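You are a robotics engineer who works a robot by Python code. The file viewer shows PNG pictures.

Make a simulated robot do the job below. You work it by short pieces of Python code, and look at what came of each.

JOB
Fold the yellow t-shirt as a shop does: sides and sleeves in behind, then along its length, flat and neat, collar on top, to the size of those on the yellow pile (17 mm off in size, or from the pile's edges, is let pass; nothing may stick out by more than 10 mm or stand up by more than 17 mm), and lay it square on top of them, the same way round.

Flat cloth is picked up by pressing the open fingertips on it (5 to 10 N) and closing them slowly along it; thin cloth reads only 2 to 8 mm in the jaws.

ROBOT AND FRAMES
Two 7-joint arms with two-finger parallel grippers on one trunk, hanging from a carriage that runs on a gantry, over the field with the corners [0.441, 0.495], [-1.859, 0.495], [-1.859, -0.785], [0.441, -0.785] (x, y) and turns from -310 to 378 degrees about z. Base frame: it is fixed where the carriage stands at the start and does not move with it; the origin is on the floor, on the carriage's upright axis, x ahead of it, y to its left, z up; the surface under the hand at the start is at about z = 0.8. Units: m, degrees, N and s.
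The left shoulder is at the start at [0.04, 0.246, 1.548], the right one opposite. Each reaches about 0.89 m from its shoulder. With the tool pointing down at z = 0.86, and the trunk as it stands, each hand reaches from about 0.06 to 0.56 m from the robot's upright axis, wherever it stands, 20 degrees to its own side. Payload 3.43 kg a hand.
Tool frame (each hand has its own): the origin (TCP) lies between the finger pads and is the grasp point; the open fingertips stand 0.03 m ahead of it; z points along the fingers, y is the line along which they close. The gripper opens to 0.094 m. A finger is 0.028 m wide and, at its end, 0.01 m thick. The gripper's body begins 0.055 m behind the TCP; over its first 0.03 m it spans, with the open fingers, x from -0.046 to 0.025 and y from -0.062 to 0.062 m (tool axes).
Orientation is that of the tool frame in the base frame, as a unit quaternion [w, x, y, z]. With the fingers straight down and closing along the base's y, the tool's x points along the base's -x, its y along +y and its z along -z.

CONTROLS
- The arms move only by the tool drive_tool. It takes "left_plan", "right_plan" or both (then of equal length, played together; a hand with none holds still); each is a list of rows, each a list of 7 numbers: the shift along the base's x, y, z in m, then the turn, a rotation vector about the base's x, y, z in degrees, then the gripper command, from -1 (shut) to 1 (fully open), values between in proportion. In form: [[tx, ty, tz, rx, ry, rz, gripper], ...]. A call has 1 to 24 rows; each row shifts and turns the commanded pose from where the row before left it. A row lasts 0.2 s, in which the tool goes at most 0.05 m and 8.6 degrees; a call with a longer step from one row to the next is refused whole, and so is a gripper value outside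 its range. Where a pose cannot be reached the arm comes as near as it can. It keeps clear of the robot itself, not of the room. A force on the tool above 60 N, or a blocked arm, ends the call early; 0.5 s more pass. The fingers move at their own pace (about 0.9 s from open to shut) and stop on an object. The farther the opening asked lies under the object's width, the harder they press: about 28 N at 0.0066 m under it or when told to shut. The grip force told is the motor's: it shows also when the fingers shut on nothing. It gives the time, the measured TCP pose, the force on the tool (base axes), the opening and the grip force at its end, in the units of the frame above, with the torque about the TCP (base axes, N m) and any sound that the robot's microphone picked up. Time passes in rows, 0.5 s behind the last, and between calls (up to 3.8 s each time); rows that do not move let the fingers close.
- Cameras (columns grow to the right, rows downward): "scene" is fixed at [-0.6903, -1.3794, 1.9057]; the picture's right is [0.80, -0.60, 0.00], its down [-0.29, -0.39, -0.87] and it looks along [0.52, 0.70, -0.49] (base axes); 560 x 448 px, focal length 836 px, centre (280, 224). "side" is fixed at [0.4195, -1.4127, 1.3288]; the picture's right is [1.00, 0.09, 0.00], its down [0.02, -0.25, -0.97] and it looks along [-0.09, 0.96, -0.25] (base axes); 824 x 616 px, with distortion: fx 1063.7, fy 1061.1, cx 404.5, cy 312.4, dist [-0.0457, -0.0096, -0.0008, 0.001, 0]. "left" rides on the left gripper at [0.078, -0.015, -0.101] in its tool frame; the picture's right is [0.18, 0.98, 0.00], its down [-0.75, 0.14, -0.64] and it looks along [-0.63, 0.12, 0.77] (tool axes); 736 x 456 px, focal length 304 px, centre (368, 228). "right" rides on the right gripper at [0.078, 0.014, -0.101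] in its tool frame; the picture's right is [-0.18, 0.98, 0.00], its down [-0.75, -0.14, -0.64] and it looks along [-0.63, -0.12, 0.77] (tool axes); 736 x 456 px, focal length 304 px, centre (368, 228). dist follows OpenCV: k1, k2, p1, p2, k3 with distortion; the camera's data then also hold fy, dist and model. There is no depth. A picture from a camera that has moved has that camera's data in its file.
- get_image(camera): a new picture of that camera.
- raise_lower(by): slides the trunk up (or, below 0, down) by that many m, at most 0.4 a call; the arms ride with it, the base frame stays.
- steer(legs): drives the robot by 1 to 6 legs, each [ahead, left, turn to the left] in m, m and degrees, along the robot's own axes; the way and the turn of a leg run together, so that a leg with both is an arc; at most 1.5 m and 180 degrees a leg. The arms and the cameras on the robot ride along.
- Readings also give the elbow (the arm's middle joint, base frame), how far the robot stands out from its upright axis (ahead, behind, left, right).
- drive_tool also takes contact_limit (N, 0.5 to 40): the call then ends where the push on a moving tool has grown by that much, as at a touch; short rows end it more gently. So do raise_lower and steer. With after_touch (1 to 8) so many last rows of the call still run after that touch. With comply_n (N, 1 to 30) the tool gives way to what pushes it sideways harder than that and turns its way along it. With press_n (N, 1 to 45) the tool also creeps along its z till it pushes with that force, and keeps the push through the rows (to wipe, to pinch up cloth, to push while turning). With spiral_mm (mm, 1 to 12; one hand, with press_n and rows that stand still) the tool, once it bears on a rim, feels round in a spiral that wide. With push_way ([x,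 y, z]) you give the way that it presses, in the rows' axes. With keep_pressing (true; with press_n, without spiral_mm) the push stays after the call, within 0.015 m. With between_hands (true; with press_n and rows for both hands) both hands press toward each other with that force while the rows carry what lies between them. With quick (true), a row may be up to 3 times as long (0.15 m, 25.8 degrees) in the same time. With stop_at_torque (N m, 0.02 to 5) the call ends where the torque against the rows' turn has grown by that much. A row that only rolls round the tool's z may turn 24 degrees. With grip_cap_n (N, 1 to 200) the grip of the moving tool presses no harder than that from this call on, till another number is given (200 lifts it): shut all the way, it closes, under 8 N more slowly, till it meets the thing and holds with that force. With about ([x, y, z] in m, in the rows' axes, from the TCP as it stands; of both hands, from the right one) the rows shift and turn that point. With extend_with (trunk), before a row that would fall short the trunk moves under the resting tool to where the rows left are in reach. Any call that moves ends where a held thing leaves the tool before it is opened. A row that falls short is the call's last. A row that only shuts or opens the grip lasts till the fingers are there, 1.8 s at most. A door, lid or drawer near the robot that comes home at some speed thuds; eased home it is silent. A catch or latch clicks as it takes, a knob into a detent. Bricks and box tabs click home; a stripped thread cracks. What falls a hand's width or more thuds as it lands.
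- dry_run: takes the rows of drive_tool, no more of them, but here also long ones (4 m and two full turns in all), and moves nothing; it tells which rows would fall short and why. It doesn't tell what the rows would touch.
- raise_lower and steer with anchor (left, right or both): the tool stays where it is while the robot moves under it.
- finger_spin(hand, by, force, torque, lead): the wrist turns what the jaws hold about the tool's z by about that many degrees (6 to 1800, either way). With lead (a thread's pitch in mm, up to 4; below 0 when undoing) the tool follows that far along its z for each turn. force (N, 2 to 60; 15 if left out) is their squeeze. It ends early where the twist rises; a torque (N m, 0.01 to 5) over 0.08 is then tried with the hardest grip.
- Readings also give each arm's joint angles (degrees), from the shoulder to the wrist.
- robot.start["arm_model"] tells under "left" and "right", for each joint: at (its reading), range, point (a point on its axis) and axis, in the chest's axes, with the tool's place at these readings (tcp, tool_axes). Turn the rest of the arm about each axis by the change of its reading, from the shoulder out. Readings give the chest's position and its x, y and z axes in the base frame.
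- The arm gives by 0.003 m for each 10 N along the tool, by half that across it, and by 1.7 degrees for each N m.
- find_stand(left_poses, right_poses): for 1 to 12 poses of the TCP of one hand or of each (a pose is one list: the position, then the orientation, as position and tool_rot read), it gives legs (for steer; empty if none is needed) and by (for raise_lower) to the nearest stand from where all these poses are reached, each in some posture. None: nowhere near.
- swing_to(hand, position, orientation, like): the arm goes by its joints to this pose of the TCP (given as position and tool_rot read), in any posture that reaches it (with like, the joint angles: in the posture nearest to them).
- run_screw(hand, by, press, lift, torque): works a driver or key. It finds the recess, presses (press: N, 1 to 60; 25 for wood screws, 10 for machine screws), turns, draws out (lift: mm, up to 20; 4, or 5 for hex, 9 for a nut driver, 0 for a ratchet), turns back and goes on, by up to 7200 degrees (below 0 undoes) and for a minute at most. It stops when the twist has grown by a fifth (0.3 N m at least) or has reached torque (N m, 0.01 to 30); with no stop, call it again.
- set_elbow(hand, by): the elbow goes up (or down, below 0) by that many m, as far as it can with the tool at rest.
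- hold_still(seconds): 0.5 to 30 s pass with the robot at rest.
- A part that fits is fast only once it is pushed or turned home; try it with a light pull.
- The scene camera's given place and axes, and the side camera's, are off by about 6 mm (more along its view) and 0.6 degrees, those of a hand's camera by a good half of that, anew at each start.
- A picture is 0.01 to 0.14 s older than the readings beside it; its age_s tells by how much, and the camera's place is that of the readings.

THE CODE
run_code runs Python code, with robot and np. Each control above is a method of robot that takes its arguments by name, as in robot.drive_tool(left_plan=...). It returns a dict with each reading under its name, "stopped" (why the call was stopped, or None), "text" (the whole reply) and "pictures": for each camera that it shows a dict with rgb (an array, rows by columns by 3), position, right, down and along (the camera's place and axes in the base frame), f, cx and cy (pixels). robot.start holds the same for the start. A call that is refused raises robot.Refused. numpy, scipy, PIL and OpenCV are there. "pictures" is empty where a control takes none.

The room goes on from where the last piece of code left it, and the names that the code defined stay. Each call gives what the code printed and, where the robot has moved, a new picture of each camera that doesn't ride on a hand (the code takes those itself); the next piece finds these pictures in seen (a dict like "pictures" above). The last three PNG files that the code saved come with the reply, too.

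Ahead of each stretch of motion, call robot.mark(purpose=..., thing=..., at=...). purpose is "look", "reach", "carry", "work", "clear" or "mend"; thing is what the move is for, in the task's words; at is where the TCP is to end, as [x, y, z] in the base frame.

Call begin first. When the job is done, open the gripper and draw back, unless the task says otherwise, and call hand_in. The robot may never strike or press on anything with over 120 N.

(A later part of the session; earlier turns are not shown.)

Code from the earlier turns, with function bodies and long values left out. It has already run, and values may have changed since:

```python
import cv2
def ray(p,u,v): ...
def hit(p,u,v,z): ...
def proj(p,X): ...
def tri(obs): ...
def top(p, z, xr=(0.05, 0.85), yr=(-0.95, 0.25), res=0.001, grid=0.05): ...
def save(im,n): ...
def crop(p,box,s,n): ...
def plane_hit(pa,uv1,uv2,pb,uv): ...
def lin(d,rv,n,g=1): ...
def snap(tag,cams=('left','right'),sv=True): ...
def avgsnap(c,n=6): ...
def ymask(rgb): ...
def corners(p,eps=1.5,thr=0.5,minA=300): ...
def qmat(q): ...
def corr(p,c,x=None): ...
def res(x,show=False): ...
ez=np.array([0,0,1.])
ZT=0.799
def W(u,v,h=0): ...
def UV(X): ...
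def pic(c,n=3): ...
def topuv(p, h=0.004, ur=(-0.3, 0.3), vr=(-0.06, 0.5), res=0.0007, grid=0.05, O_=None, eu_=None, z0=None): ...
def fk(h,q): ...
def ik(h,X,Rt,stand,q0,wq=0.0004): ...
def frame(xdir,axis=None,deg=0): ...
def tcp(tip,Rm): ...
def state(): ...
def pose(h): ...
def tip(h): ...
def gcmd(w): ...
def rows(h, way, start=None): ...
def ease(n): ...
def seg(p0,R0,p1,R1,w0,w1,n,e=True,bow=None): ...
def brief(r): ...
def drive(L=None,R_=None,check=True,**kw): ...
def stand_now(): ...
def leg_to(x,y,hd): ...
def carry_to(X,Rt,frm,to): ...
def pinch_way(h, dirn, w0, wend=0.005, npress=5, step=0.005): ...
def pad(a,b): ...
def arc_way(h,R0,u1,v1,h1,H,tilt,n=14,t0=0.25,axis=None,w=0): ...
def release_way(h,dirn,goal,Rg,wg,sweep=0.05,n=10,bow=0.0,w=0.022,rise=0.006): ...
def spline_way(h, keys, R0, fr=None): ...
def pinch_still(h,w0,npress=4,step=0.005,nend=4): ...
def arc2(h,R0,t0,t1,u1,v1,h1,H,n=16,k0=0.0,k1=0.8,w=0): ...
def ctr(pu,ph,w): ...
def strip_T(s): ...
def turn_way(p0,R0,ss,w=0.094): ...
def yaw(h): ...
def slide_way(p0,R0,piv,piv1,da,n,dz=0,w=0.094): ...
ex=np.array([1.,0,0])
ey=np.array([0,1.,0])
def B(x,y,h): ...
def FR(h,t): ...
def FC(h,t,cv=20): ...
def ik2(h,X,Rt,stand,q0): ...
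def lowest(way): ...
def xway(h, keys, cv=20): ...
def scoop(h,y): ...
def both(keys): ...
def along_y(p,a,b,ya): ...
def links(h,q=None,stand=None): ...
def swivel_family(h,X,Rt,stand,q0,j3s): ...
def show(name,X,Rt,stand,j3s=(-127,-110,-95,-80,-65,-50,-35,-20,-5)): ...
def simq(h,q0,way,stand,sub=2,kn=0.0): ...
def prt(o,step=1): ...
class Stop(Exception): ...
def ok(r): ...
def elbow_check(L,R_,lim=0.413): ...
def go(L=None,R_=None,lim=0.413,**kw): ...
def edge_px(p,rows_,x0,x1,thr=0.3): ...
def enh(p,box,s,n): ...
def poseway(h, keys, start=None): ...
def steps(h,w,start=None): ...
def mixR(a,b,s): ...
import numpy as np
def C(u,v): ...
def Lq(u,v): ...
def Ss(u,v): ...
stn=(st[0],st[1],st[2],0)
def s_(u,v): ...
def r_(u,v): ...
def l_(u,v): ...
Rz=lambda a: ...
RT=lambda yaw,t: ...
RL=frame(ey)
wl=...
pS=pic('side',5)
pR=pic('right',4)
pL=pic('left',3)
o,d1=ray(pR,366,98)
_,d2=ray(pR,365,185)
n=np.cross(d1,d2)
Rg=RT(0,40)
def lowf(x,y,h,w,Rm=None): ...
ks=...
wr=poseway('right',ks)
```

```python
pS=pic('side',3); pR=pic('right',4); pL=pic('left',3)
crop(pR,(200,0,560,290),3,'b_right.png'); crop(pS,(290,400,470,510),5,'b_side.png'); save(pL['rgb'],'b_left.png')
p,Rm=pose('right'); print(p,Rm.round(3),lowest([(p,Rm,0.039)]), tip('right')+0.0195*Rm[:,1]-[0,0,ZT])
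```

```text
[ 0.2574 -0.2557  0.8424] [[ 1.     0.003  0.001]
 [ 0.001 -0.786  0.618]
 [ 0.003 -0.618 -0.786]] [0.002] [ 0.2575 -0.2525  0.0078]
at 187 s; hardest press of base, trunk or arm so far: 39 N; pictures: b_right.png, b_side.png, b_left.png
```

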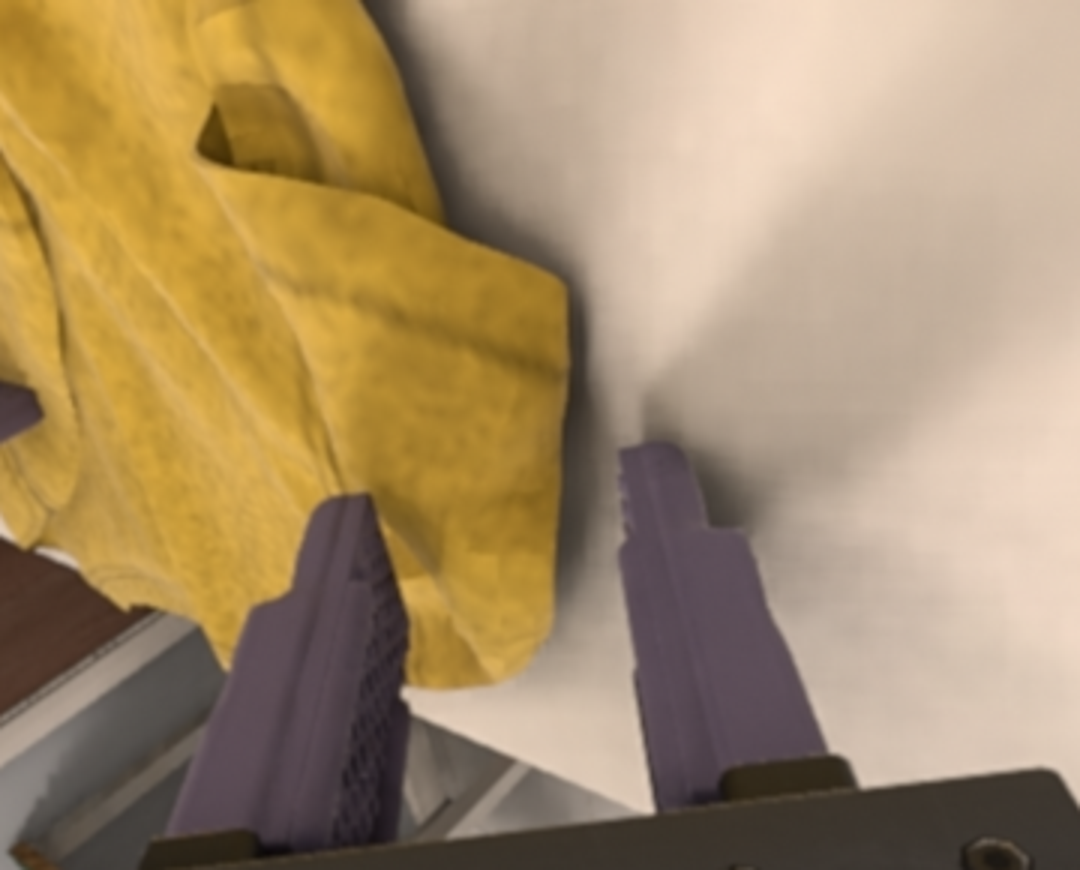

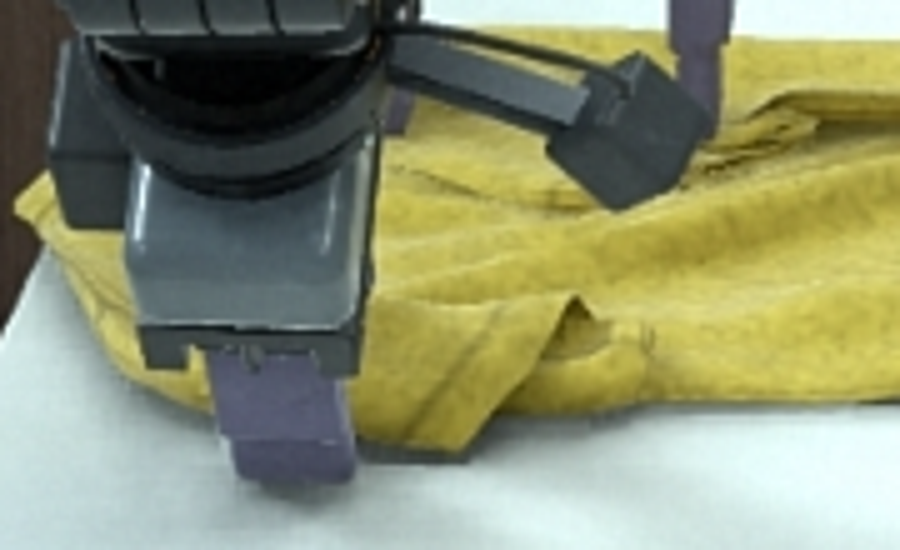

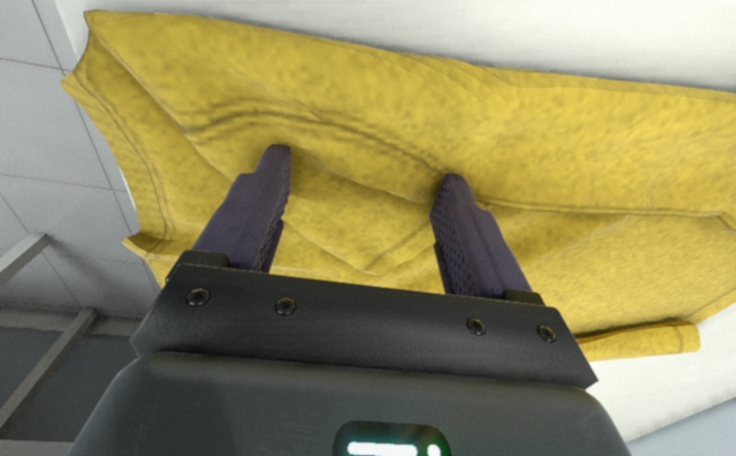

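```python
o,d1=ray(pR,389.3,96.7); _,d2=ray(pR,384,210); n=np.cross(d1,d2)
for u,v in ((272,345),(237,341),(215,335),(195,325),(180,313),(160,305)):
    o2,d=ray(pS,290+u/3,375+v/3); s=((o-o2)@n)/(d@n); print((o2+s*d-[0,0,ZT]).round(4))
Rg=RT(0,38)
ks=[0.039,(2,lowf(0.249,-0.25,0.009,0.04),Rg,0.04),(5,lowf(0.25,-0.229,0.009,0.04),Rg,0.04),(7,lowf(0.262,-0.228,0.013,0.04),Rg,0.04),
    (8,lowf(0.264,-0.228,0.016,0.038),Rg,0.028),(9,lowf(0.264,-0.227,0.018,0.028),Rg,0.018),(10,lowf(0.264,-0.226,0.019,0.016),Rg,0.008),(11,lowf(0.264,-0.225,0.02,0.004),Rg,0),(12,lowf(0.264,-0.225,0.02,0.004),Rg,0)]
wr=poseway('right',ks); print(steps('right',wr),lowest(wr)); assert lowest(wr).min()>=0.002
go(None,wr)
pS=pic('side',3); pR=pic('right',4)
crop(pR,(200,0,560,290),3,'b_right.png'); crop(pS,(290,400,470,510),5,'b_side.png')
```

```text
[ 0.2951 -0.2487  0.0065]
[ 0.2808 -0.2453  0.0061]
[ 0.272  -0.2446  0.0081]
[ 0.2642 -0.2461  0.0128]
[ 0.2588 -0.2492  0.0191]
[ 0.2509 -0.2498  0.0225]
(np.float64(0.0094), np.float64(0.12)) [0.002 0.003 0.003 0.003 0.003 0.004 0.007 0.013 0.015 0.015 0.015 0.015]
  sim right elbow x max 0.211 j2 min 48.5 err 0.0 end [  7.  49. -86.  83. -10.   4. -86.]
t 189.3 stopped None
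  left tip uvh [-0.1151  0.289   0.008 ] tcp [0.295, -0.0344, 0.837] F [-0.4, -0.4, 1.7] open 0.0744 grip 0.0 q [-7.5, 13.0, -61.7, 79.0, 1.9, -63.5, -29.2]
  right tip uvh [-0.1705  0.1052  0.0225] tcp [0.2644, -0.2427, 0.845] F [0.4, 3.9, -0.5] open 0.0027 grip 18.3 q [7.2, 49.1, -85.6, 83.1, -10.0, 4.6, -86.6]
  stand [0.138, -0.0559, -0.1] [0.1382, -0.0537, 1.5488]
  > right joints allow a turn about the tool's z of: [330.0, -110.0]
  > hardest press of base, trunk or arm so far: 39 N
  > stops so far: 4, the hardest at 80 N
  elbows [0.149, 0.242, 1.213] [0.211, -0.536, 1.306]
at 189 s; hardest press of base, trunk or arm so far: 39 N; pictures: scene, side, b_right.png, b_side.png
```

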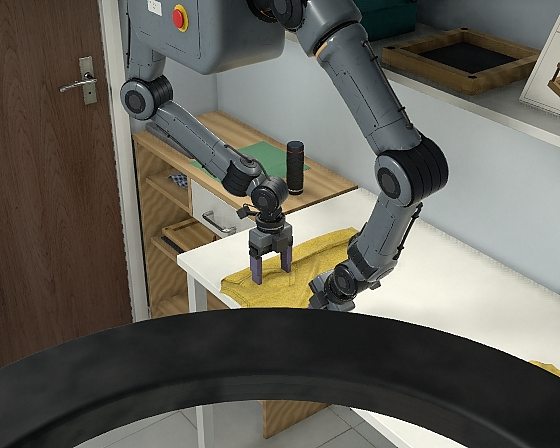

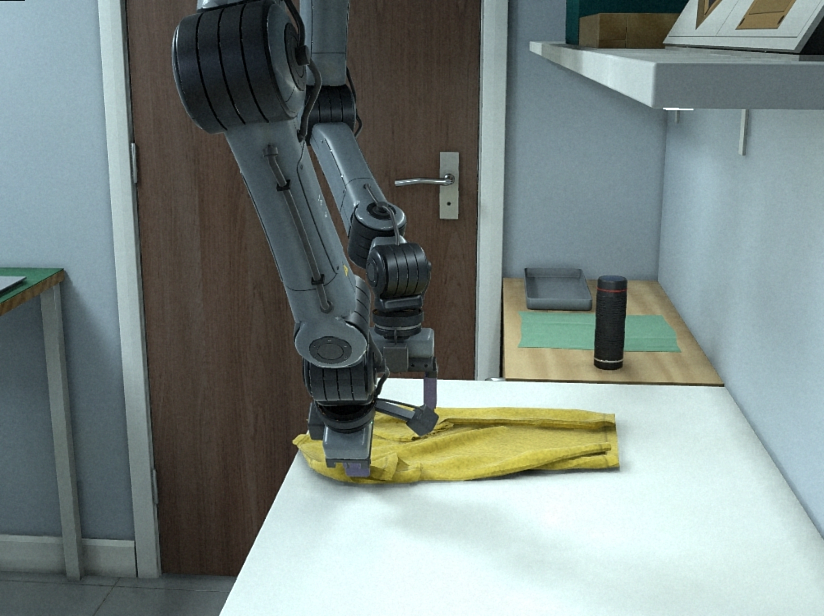

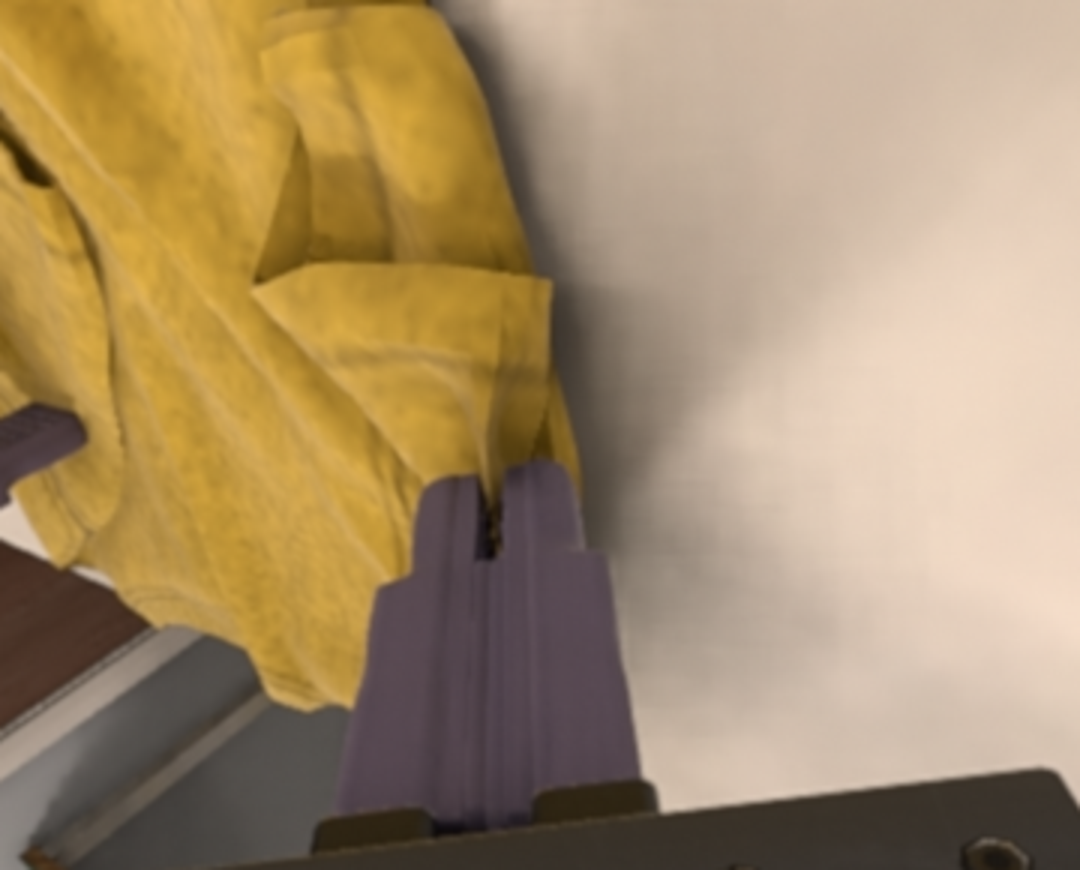

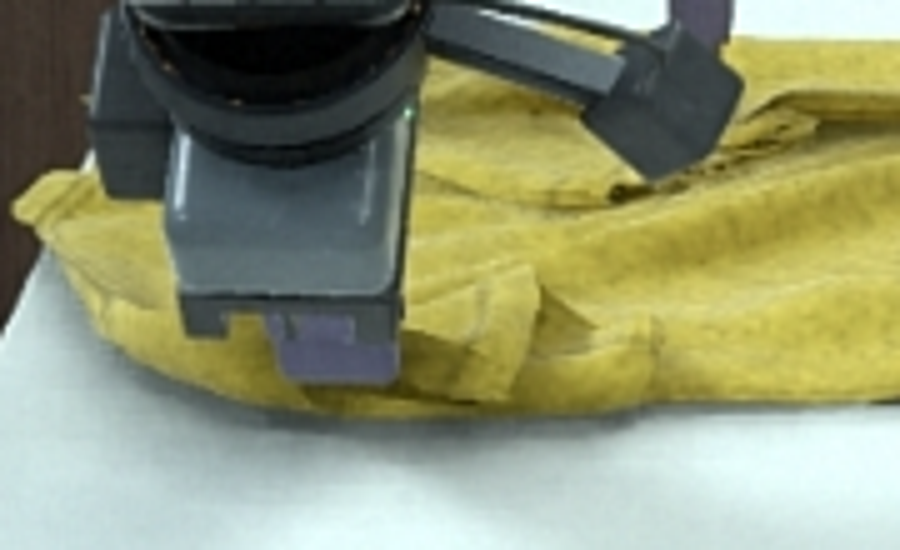

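```python
robot.mark(purpose='mend',thing="yellow t-shirt's right sleeve, drawn out",at=[0.255,-0.287,0.865])
wr=poseway('right',[0,(3,B(0.263,-0.24,0.042),RT(-10,38),0),(8,B(0.262,-0.27,0.04),RT(-32,38),0)])
print(steps('right',wr),lowest(wr))
go(None,wr)
pS=pic('side',3); pR=pic('right',4); pL=pic('left',3)
save(pR['rgb'],'b_right.png'); crop(pS,(280,400,470,520),5,'b_side.png'); save(pL['rgb'],'b_left.png')
```

```text
(np.float64(0.0106), np.float64(4.4)) [0.025 0.033 0.036 0.036 0.036 0.035 0.035 0.034]
  sim right elbow x max 0.203 j2 min 51.1 err 0.0 end [-10.  54. -78.  89.  15.   1. -70.]
t 191.4 stopped None
  left tip uvh [-0.1151  0.289   0.008 ] tcp [0.295, -0.0344, 0.837] F [-0.8, -0.8, 1.7] open 0.0744 grip 0.0 q [-7.5, 13.0, -61.7, 79.0, 1.9, -63.5, -29.2]
  right tip uvh [-0.1792  0.0596  0.0397] tcp [0.252, -0.2861, 0.8623] F [0.6, 4.2, -2.1] open 0.0027 grip 18.2 q [-10.1, 53.9, -77.1, 88.4, 14.5, 1.6, -69.7]
  stand [0.138, -0.0559, -0.1] [0.1382, -0.0536, 1.5488]
  > right joints allow a turn about the tool's z of: [310.0, -130.0]
  > hardest press of base, trunk or arm so far: 39 N
  > stops so far: 4, the hardest at 80 N
  elbows [0.149, 0.242, 1.213] [0.145, -0.556, 1.327]
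at 191 s; hardest press of base, trunk or arm so far: 39 N; pictures: scene, side, b_right.png, b_side.png, b_left.png
```

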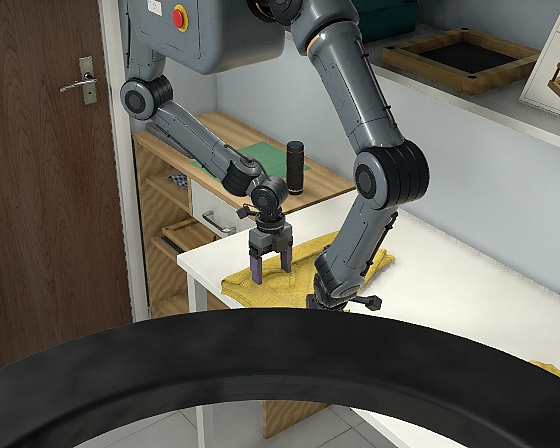

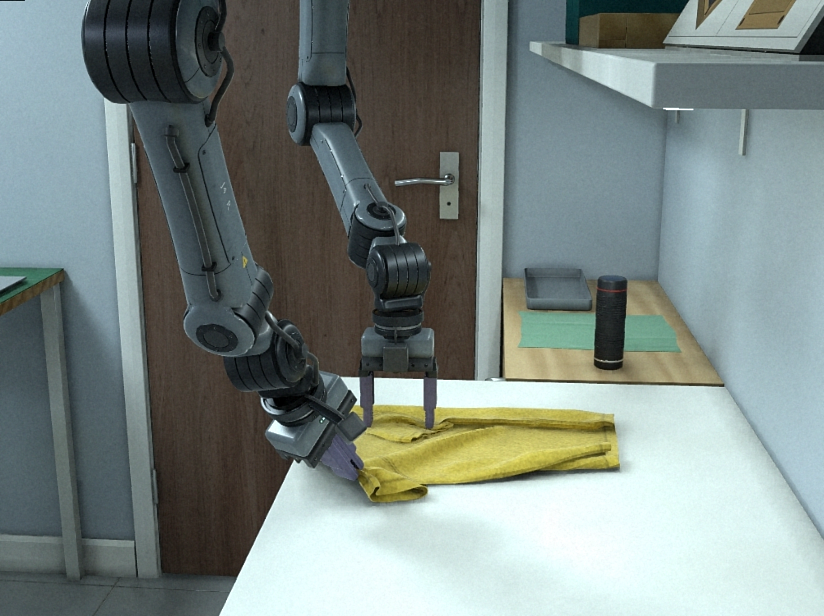

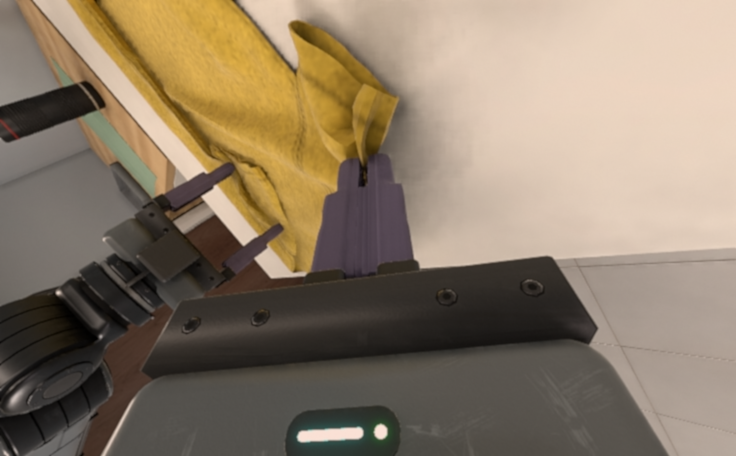

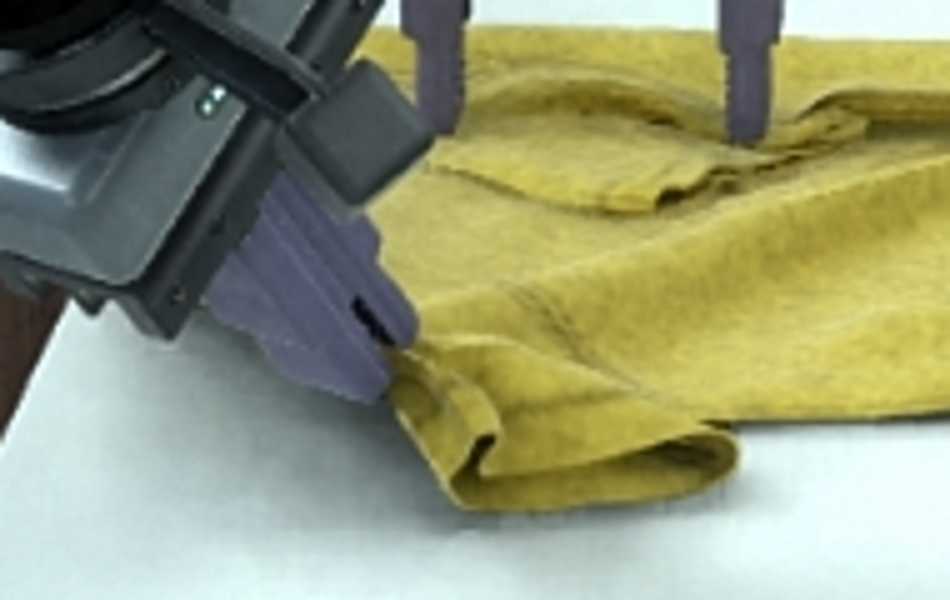

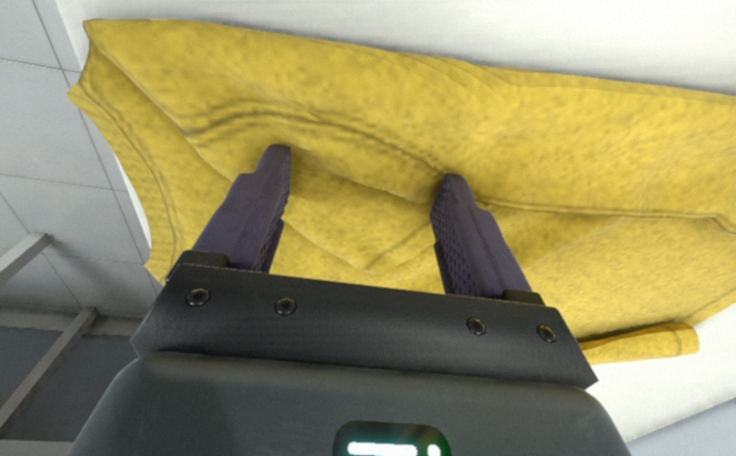

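```python
print('underarm',tri([(pS,423,484.4),(pR,296,72)]))
robot.mark(purpose='work',thing="yellow t-shirt's right side and sleeve, folded in",at=[0.262,-0.03,0.865])
yc0=-0.150; rad=0.124
ks=[0]
for i,a,yaw,t in ((3,25,-30,36),(6,52,-20,28),(9,85,-6,18),(12,118,8,8),(15,146,18,1),(17,160,22,-2)):
    ks.append((i,B(0.262,yc0-rad*np.cos(np.radians(a)),0.004+(rad-0.004)*np.sin(np.radians(a))),RT(yaw,t),0))
wr=poseway('right',ks)
wl=poseway('left',[0.0744,(3,B(0.297,-0.025,0.06),RL,0.074),(9,B(0.37,0.125,0.12),RL,0.074),(17,B(0.37,0.125,0.12),RL,0.074)])
print(steps('right',wr),steps('left',wl)); prt(simq('right',state()['right_joint angles'],wr,stn),3)
go(wl,wr)
pS=pic('side',3); pR=pic('right',4); pL=pic('left',3); pC=pic('scene',3)
save(pR['rgb'],'b_right.png'); crop(pS,(280,375,640,505),3,'b_side.png'); save(pL['rgb'],'b_left.png')
```

```text
underarm (array([ 0.3411, -0.2155,  0.7967]), [array([-1.7,  2.2]), array([-5.2, -0.6])])
(np.float64(0.0266), np.float64(5.73)) (np.float64(0.0414), np.float64(0.19))
    [-10.  54. -77.  90.  14.   0. -70.] 0.0 [ 0.147 -0.558  1.328]
    [ -7.  58. -78.  99.   9.  -9. -73.] 0.0 [ 0.157 -0.57   1.342]
    [ -1.  57. -79. 112.  -4. -31. -76.] 0.0 [ 0.179 -0.569  1.34 ]
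    [  5.  44. -78. 113. -24. -53. -74.] 0.0 [ 0.209 -0.512  1.284]
    [  7.  26. -77. 101. -39. -67. -75.] 0.0 [ 0.224 -0.422  1.234]
    [ 12.  15. -85.  86. -37. -69. -80.] 0.0 [ 0.248 -0.357  1.22 ]
    [ 13.  12. -87.  82. -35. -68. -82.] 0.0 [ 0.255 -0.341  1.219]
  sim left elbow x max 0.145 j2 min 13.9 err 0.0 end [-26.  14. -16. 108. -25. -78. -46.]
  sim right elbow x max 0.255 j2 min 12.2 err 0.0 end [ 13.  12. -88.  81. -35. -68. -82.]
t 195.3 stopped None
  left tip uvh [-0.0198  0.4371  0.1208] tcp [0.3703, 0.1247, 0.9498] F [-1.0, -0.3, -0.2] open 0.0744 grip 0.1 q [-26.1, 14.0, -15.5, 108.3, -26.5, -78.4, -43.9]
  right tip uvh [-0.1473  0.2952  0.0453] tcp [0.262, -0.0315, 0.8743] F [1.9, 1.5, 0.9] open 0.0024 grip 18.3 q [13.6, 11.7, -88.3, 81.0, -36.6, -67.6, -79.7]
  stand [0.138, -0.0559, -0.1] [0.1381, -0.0538, 1.5488]
  > left joints allow a turn about the tool's z of: [250.0, -170.0]
  > right joints allow a turn about the tool's z of: [230.0, -160.0]
  > hardest press of base, trunk or arm so far: 39 N
  > stops so far: 4, the hardest at 80 N
  elbows [0.06, 0.266, 1.239] [0.259, -0.338, 1.22]
at 195 s; hardest press of base, trunk or arm so far: 39 N; pictures: scene, side, b_right.png, b_side.png, b_left.png
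```

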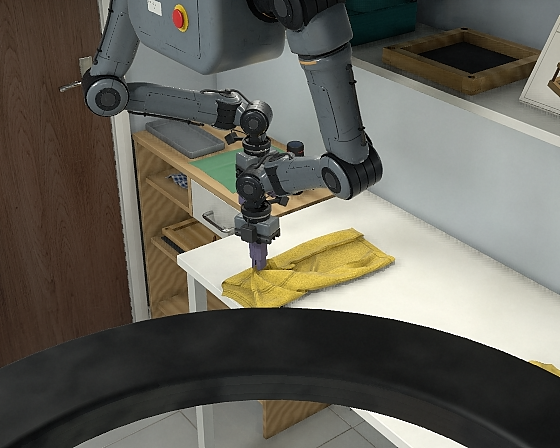

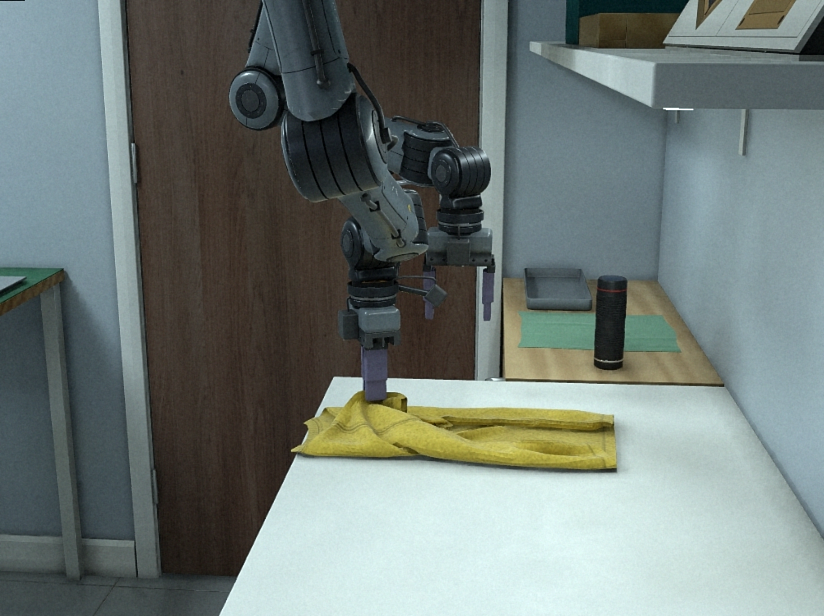

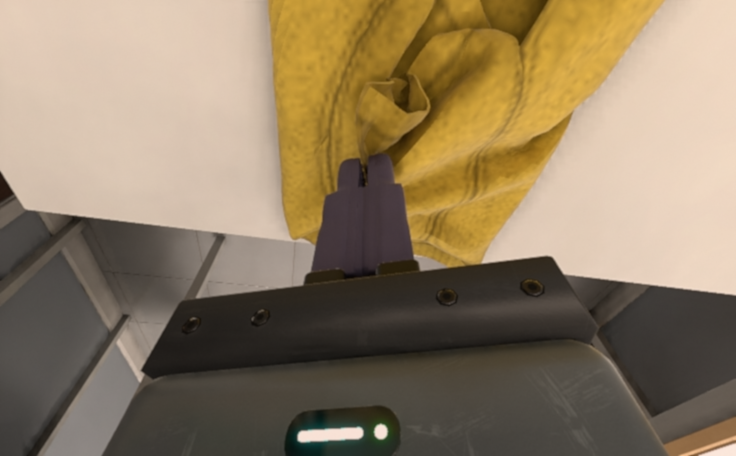

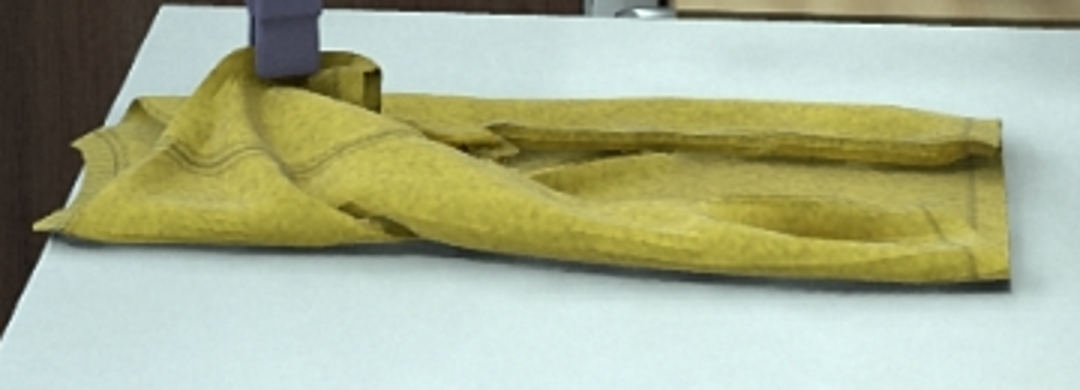

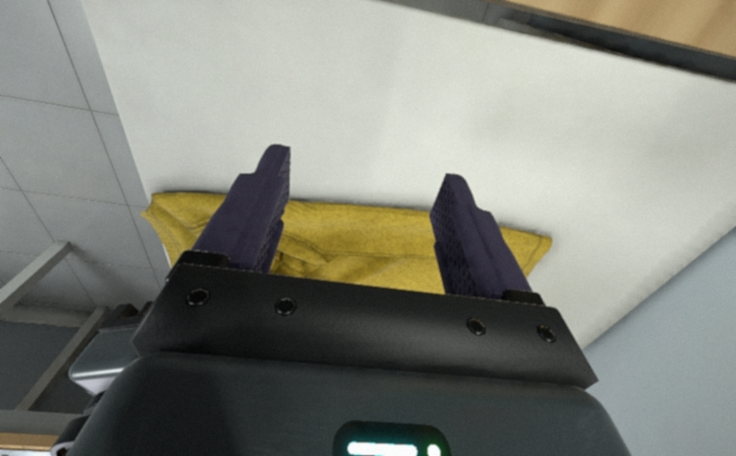

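```python
def ymask(im):
    a=im.astype(float); return ((a[...,0]+a[...,1])/2-a[...,2])/((a[...,0]+a[...,1])/2+10)
def outline(p,z,xs,yr=(-0.25,0.12),th=0.3):
    out=[]
    for x in xs:
        ys=np.arange(yr[0],yr[1],0.0005); uv=proj(p,np.stack([np.full_like(ys,x),ys,np.full_like(ys,z)],-1)).astype(np.float32)
        v=cv2.remap(ymask(p['rgb']).astype(np.float32),uv[None,:,0],uv[None,:,1],cv2.INTER_LINEAR)[0]; i=np.where(v>th)[0]
        out.append((round(x,3),round(ys[i[0]],4),round(ys[i[-1]],4)) if len(i) else (x,None,None))
    return out
xs=np.arange(0.19,0.6,0.03)
for a,b,c,d in zip(outline(pS,ZT+0.003,xs),outline(pC,ZT+0.005,xs),outline(pR,ZT+0.006,xs),outline(pL,ZT+0.006,xs)): print(*[float(v) if v is not None else None for v in (a[0],a[1],b[1],c[1],c[2],d[2])])
save(top(pR,ZT+0.01,(0.13,0.4),(-0.2,0.08),0.0004),'b_top.png'); crop(pC,(200,215,410,320),5,'b_scene.png'); enh(pS,(285,380,460,470),6,'b_side.png')
```

```text
0.19 -0.1385 -0.1155 -0.1985 0.01 0.009
0.22 -0.14 -0.1385 -0.146 0.015 0.0155
0.25 -0.1385 -0.1445 -0.149 0.017 0.0185
0.28 -0.1405 -0.1415 -0.1495 0.02 None
0.31 -0.133 -0.138 -0.148 0.022 0.0175
0.34 -0.129 -0.1385 -0.154 -0.064 0.026
0.37 -0.14 -0.1445 None None 0.029
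0.4 -0.1455 -0.1505 None None 0.0315
0.43 -0.1505 -0.1565 None None 0.034
0.46 -0.1555 -0.1605 None None 0.017
0.49 -0.156 -0.1615 None None -0.0445
0.52 -0.159 -0.1625 None None None
0.55 -0.1595 -0.1625 None None 0.028
0.58 -0.154 -0.157 None None 0.025
at 195 s; hardest press of base, trunk or arm so far: 39 N; pictures: b_top.png, b_scene.png, b_side.png
```

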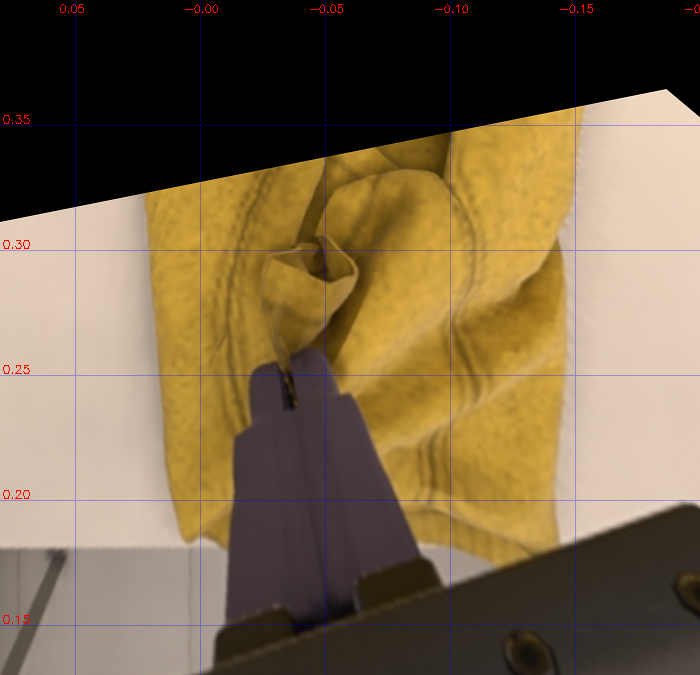

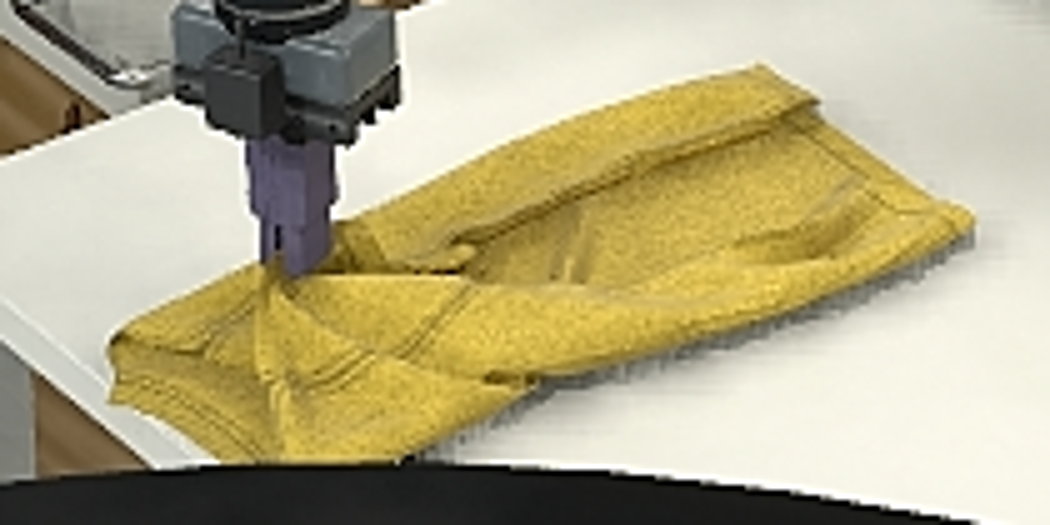

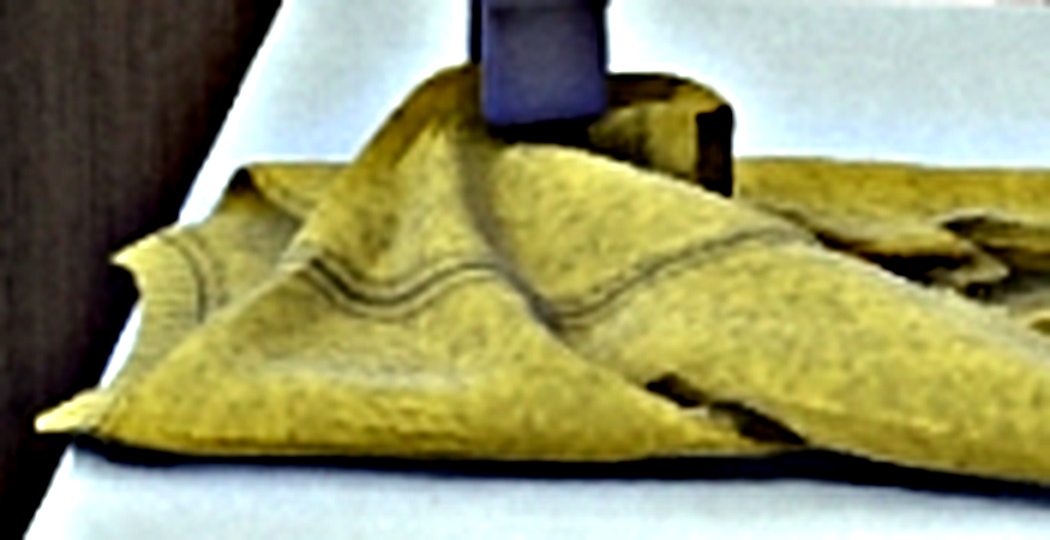

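```python
robot.mark(purpose='mend',thing="yellow t-shirt's right side fold",at=[0.245,-0.268,0.87])
yc0=-0.143; rad=0.121
ks=[0]
for i,a,yaw,t,x in ((3,140,16,2,0.26),(6,108,4,10,0.257),(9,72,-10,21,0.255),(12,42,-24,31,0.255),(15,20,-32,37,0.255)):
    ks.append((i,B(x,yc0-rad*np.cos(np.radians(a)),0.004+(rad-0.004)*np.sin(np.radians(a))),RT(yaw,t),0))
wr=poseway('right',ks)
LB=lambda yaw,t: Rz(yaw)@frame(ey,ex,-t)
wl=poseway('left',[0.0744,(5,B(0.36,0.11,0.12),LB(1,5),0.07),(11,B(0.31,-0.02,0.10),LB(4,20),0.05),(15,B(0.295,-0.095,0.07),LB(5,25),0.04)])
print(steps('right',wr),steps('left',wl)); prt(simq('left',state()['left_joint angles'],wl,stn),3)
go(wl,wr)
pS=pic('side',3); pR=pic('right',4); pL=pic('left',3); pC=pic('scene',3)
save(pR['rgb'],'b_right.png'); crop(pS,(280,375,640,515),3,'b_side.png'); save(pL['rgb'],'b_left.png')
```

```text
(np.float64(0.0286), np.float64(5.93)) (np.float64(0.0281), np.float64(2.55))
    [-27.  13. -14. 109. -28. -78. -45.] 0.0 [0.055 0.26  1.238]
    [-29.  10. -10. 109. -30. -76. -46.] 0.0 [0.043 0.244 1.24 ]
    [-32.   6.  -9. 109. -32. -71. -46.] 0.0 [0.027 0.222 1.245]
    [-33.   6. -19. 105. -24. -63. -46.] 0.0 [0.017 0.216 1.249]
    [-32.   4. -25.  99. -17. -56. -47.] 0.0 [0.022 0.201 1.246]
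    [-30.   1. -28.  92. -14. -51. -49.] 0.0 [0.032 0.186 1.241]
  sim left elbow x max 0.056 j2 min 1.3 err 0.0 end [-30.   1. -28.  92. -14. -51. -49.]
  sim right elbow x max 0.253 j2 min 13.7 err 0.0 end [ -9.  54. -79.  91.  16.  -2. -70.]
t 198.9 stopped None
  left tip uvh [-0.1231  0.2289  0.0693] tcp [0.2939, -0.0827, 0.8955] F [-0.8, 0.0, 0.5] open 0.0405 grip 0.0 q [-30.1, 1.5, -29.0, 92.1, -13.1, -51.0, -48.8]
  right tip uvh [-0.184   0.0735  0.0443] tcp [0.2456, -0.2726, 0.8672] F [1.0, 1.6, -0.8] open 0.0024 grip 18.5 q [-7.3, 53.9, -82.5, 90.8, 17.2, -2.4, -69.2]
  stand [0.138, -0.0559, -0.1] [0.1382, -0.0537, 1.5485]
  > left joints allow a turn about the tool's z of: [240.0, -20.0]
  > right joints allow a turn about the tool's z of: [310.0, -130.0]
  > hardest press of base, trunk or arm so far: 39 N
  > stops so far: 4, the hardest at 80 N
  elbows [0.032, 0.186, 1.241] [0.153, -0.555, 1.325]
at 199 s; hardest press of base, trunk or arm so far: 39 N; pictures: scene, side, b_right.png, b_side.png, b_left.png
```

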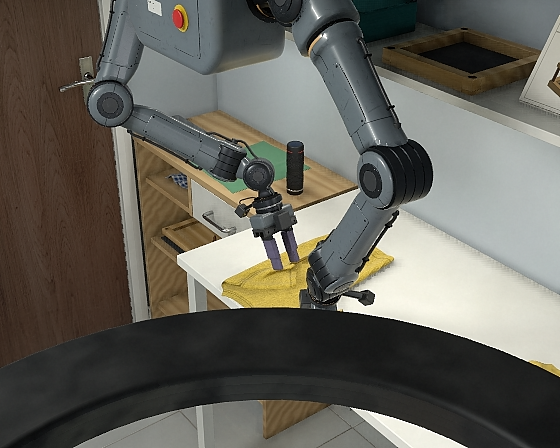

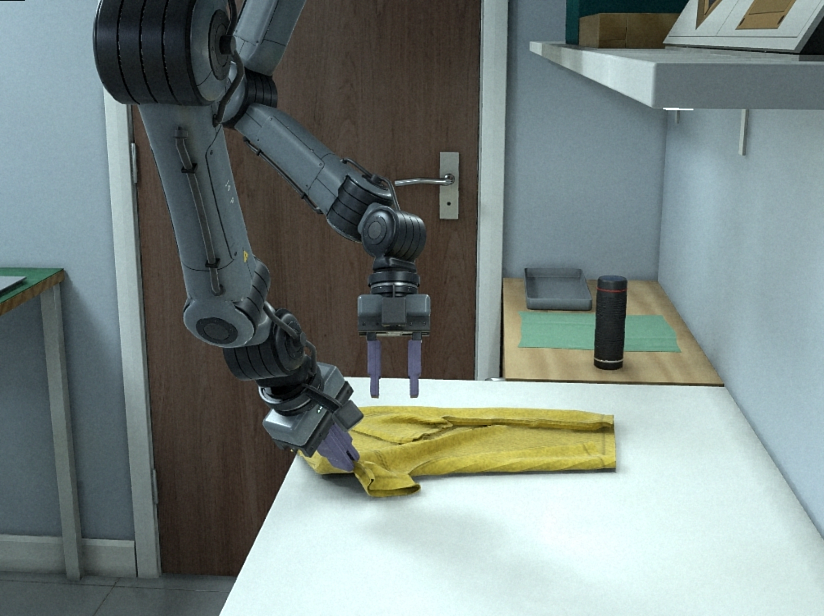

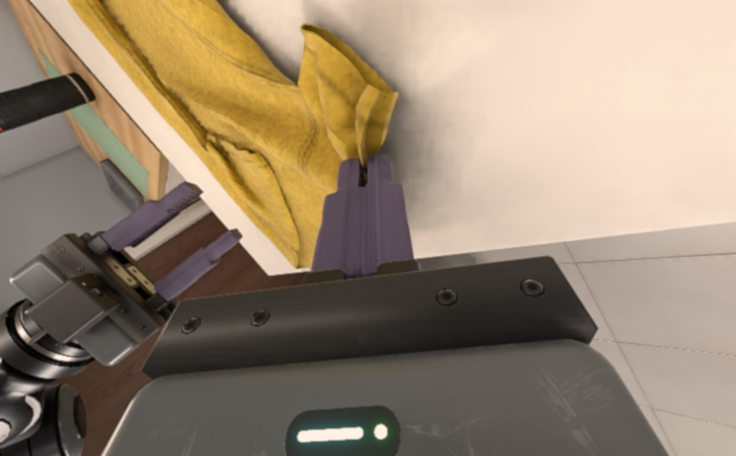

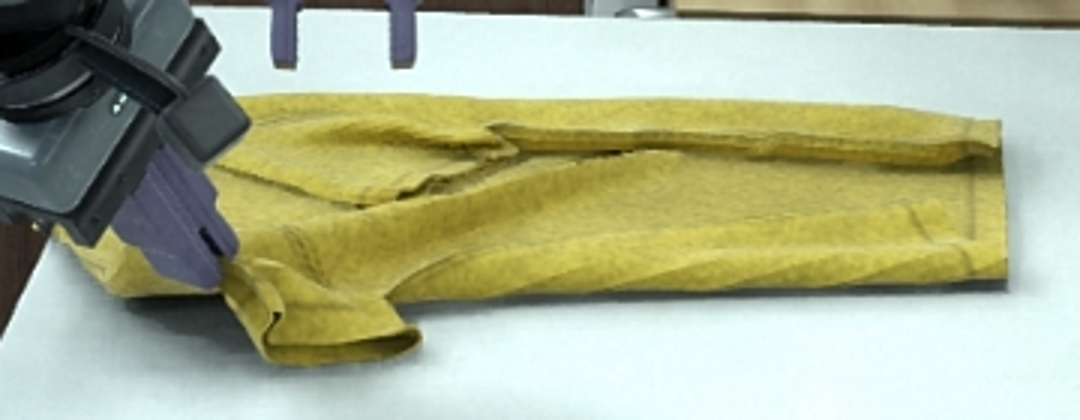

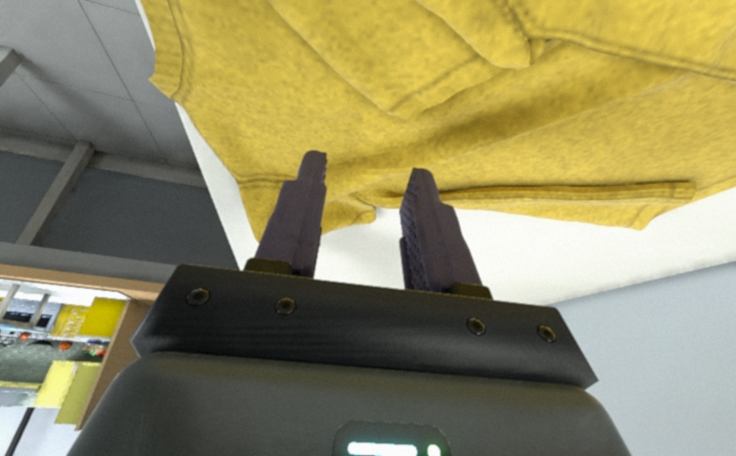

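```python
save(top(pL,ZT+0.008,(0.13,0.65),(-0.3,0.08),0.0006),'b_top.png'); save(top(pC,ZT+0.008,(0.13,0.65),(-0.3,0.08),0.0006),'b_top2.png')
for a,b in zip(outline(pS,ZT+0.003,xs,(-0.3,0.12)),outline(pC,ZT+0.012,xs)): print(*[float(v) if v is not None else None for v in (a[0],a[1],b[2])])
print('neck R',hit(pL,151,80,ZT+0.006))
```

```text
0.19 -0.1535 0.013
0.22 -0.199 0.0185
0.25 -0.1945 0.021
0.28 -0.2505 0.0235
0.31 -0.255 0.026
0.34 -0.232 -0.0215
0.37 -0.186 0.028
0.4 -0.18 -0.0045
0.43 -0.174 0.0345
0.46 -0.1725 0.035
0.49 -0.1665 0.035
0.52 -0.163 0.0305
0.55 -0.159 -0.102
0.58 -0.149 -0.085
neck R [ 0.1671 -0.1279  0.805 ]
at 199 s; hardest press of base, trunk or arm so far: 39 N; pictures: b_top.png, b_top2.png
```

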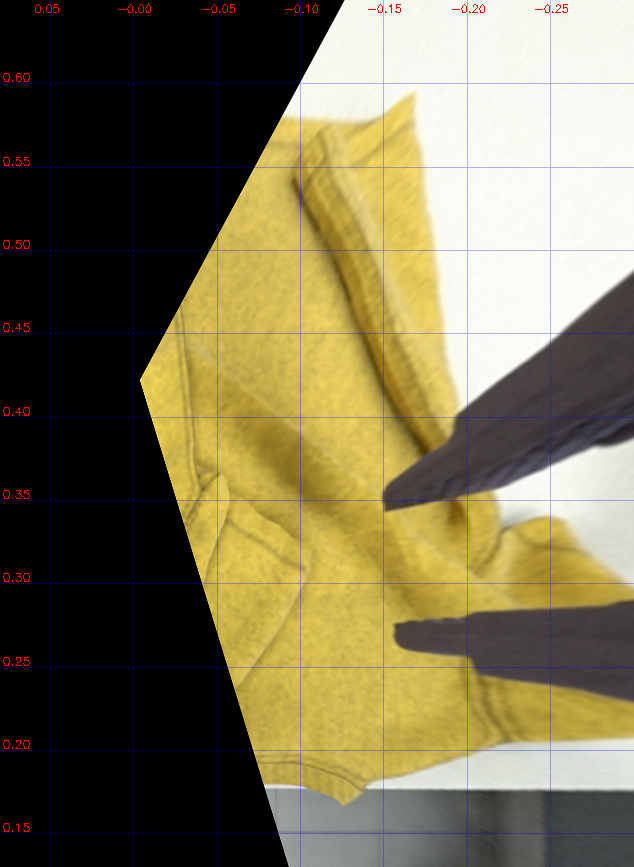

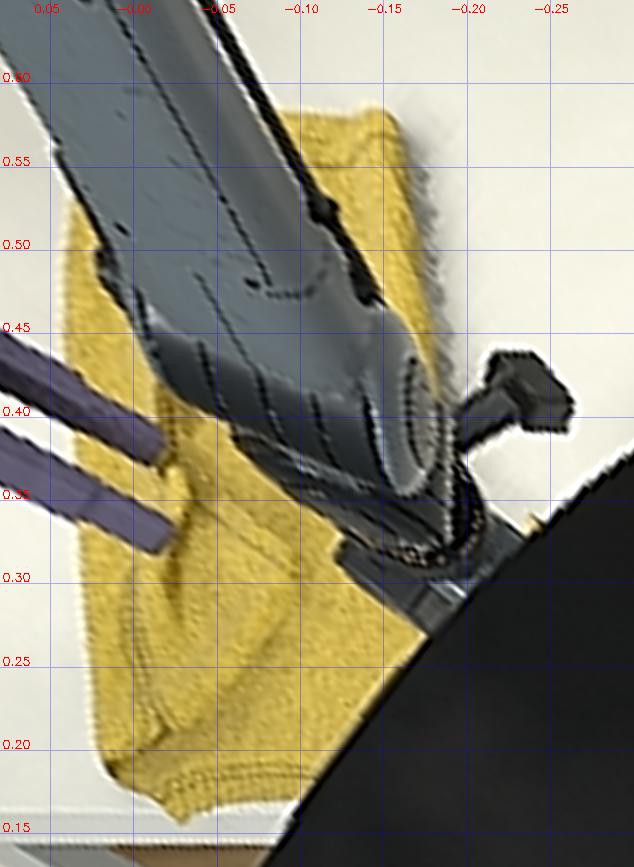

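```python
Rs=LB(-22,22)
def corner(x,y,h,Rm): return B(x,y,h)-0.014*Rm[:,0]
P=corner(0.376,-0.112,0.002,Rs)
robot.mark(purpose='mend',thing="ridge in the yellow t-shirt's back",at=list(map(float,tcp(P,Rs))))
wl=poseway('left',[0.0405,(5,P+0.03*ez,Rs,0.058),(7,P+0.006*ez,Rs,0.058),(9,P,Rs,0.058),(10,P,Rs,0.058),(15,P,Rs,0.084),(16,P,Rs,0.084)])
print(steps('left',wl),lowest(wl)); prt(simq('left',state()['left_joint angles'],wl,stn),5)
go(wl,None)
pS=pic('side',3); pR=pic('right',4); pL=pic('left',3); pC=pic('scene',3)
save(pR['rgb'],'b_right.png'); crop(pS,(280,375,640,515),3,'b_side.png'); save(pL['rgb'],'b_left.png')
for a,b in zip(outline(pS,ZT+0.003,xs,(-0.3,0.12)),outline(pS,ZT+0.016,xs)): print(*[float(v) if v is not None else None for v in (a[0],a[1],b[2])])
```

```text
(np.float64(0.0276), np.float64(5.5)) [0.06  0.055 0.048 0.04  0.032 0.019 0.008 0.004 0.002 0.002 0.002 0.002 0.002 0.002 0.002 0.002]
    [-25.  -0. -28.  88. -17. -54. -50.] 0.0 [0.061 0.176 1.229]
    [ -6.  -5. -29.  66. -27. -57. -60.] 0.0 [0.168 0.148 1.211]
    [ -4.  -5. -30.  61. -26. -54. -61.] 0.0 [0.179 0.145 1.211]
    [ -4.  -5. -30.  61. -26. -54. -61.] 0.0 [0.179 0.145 1.211]
    [ -4.  -5. -30.  61. -26. -54. -61.] 0.0 [0.179 0.145 1.211]
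  sim left elbow x max 0.18 j2 min -5.5 err 0.0 end [ -4.  -5. -30.  61. -26. -54. -61.]
t 202.5 stopped None
  left tip uvh [-0.0514  0.1909  0.0083] tcp [0.3757, -0.1129, 0.8351] F [-2.0, 0.1, 4.3] open 0.0834 grip 0.1 q [-3.7, -4.9, -30.2, 60.3, -27.7, -53.5, -59.0]
  right tip uvh [-0.1841  0.0738  0.0443] tcp [0.2455, -0.2723, 0.8673] F [2.6, 0.2, -0.1] open 0.0024 grip 18.2 q [-7.2, 54.0, -82.5, 90.9, 17.1, -2.5, -69.2]
  stand [0.1379, -0.0559, -0.1] [0.1382, -0.0537, 1.5485]
  > left joints allow a turn about the tool's z of: [230.0, -20.0]
  > hardest press of base, trunk or arm so far: 39 N
  > stops so far: 4, the hardest at 80 N
  elbows [0.184, 0.148, 1.211] [0.153, -0.556, 1.325]
0.19 -0.158 -0.171
0.22 -0.196 -0.182
0.25 -0.1155 0.017
0.28 -0.2545 0.0205
0.31 -0.2595 0.0205
0.34 -0.2455 -0.1025
0.37 -0.1975 0.0145
0.4 -0.1895 0.016
0.43 -0.183 -0.0865
0.46 -0.178 0.0205
0.49 -0.1685 0.02
0.52 -0.1645 0.019
0.55 -0.1595 0.0155
0.58 -0.152 0.003
at 203 s; hardest press of base, trunk or arm so far: 39 N; pictures: scene, side, b_right.png, b_side.png, b_left.png
```

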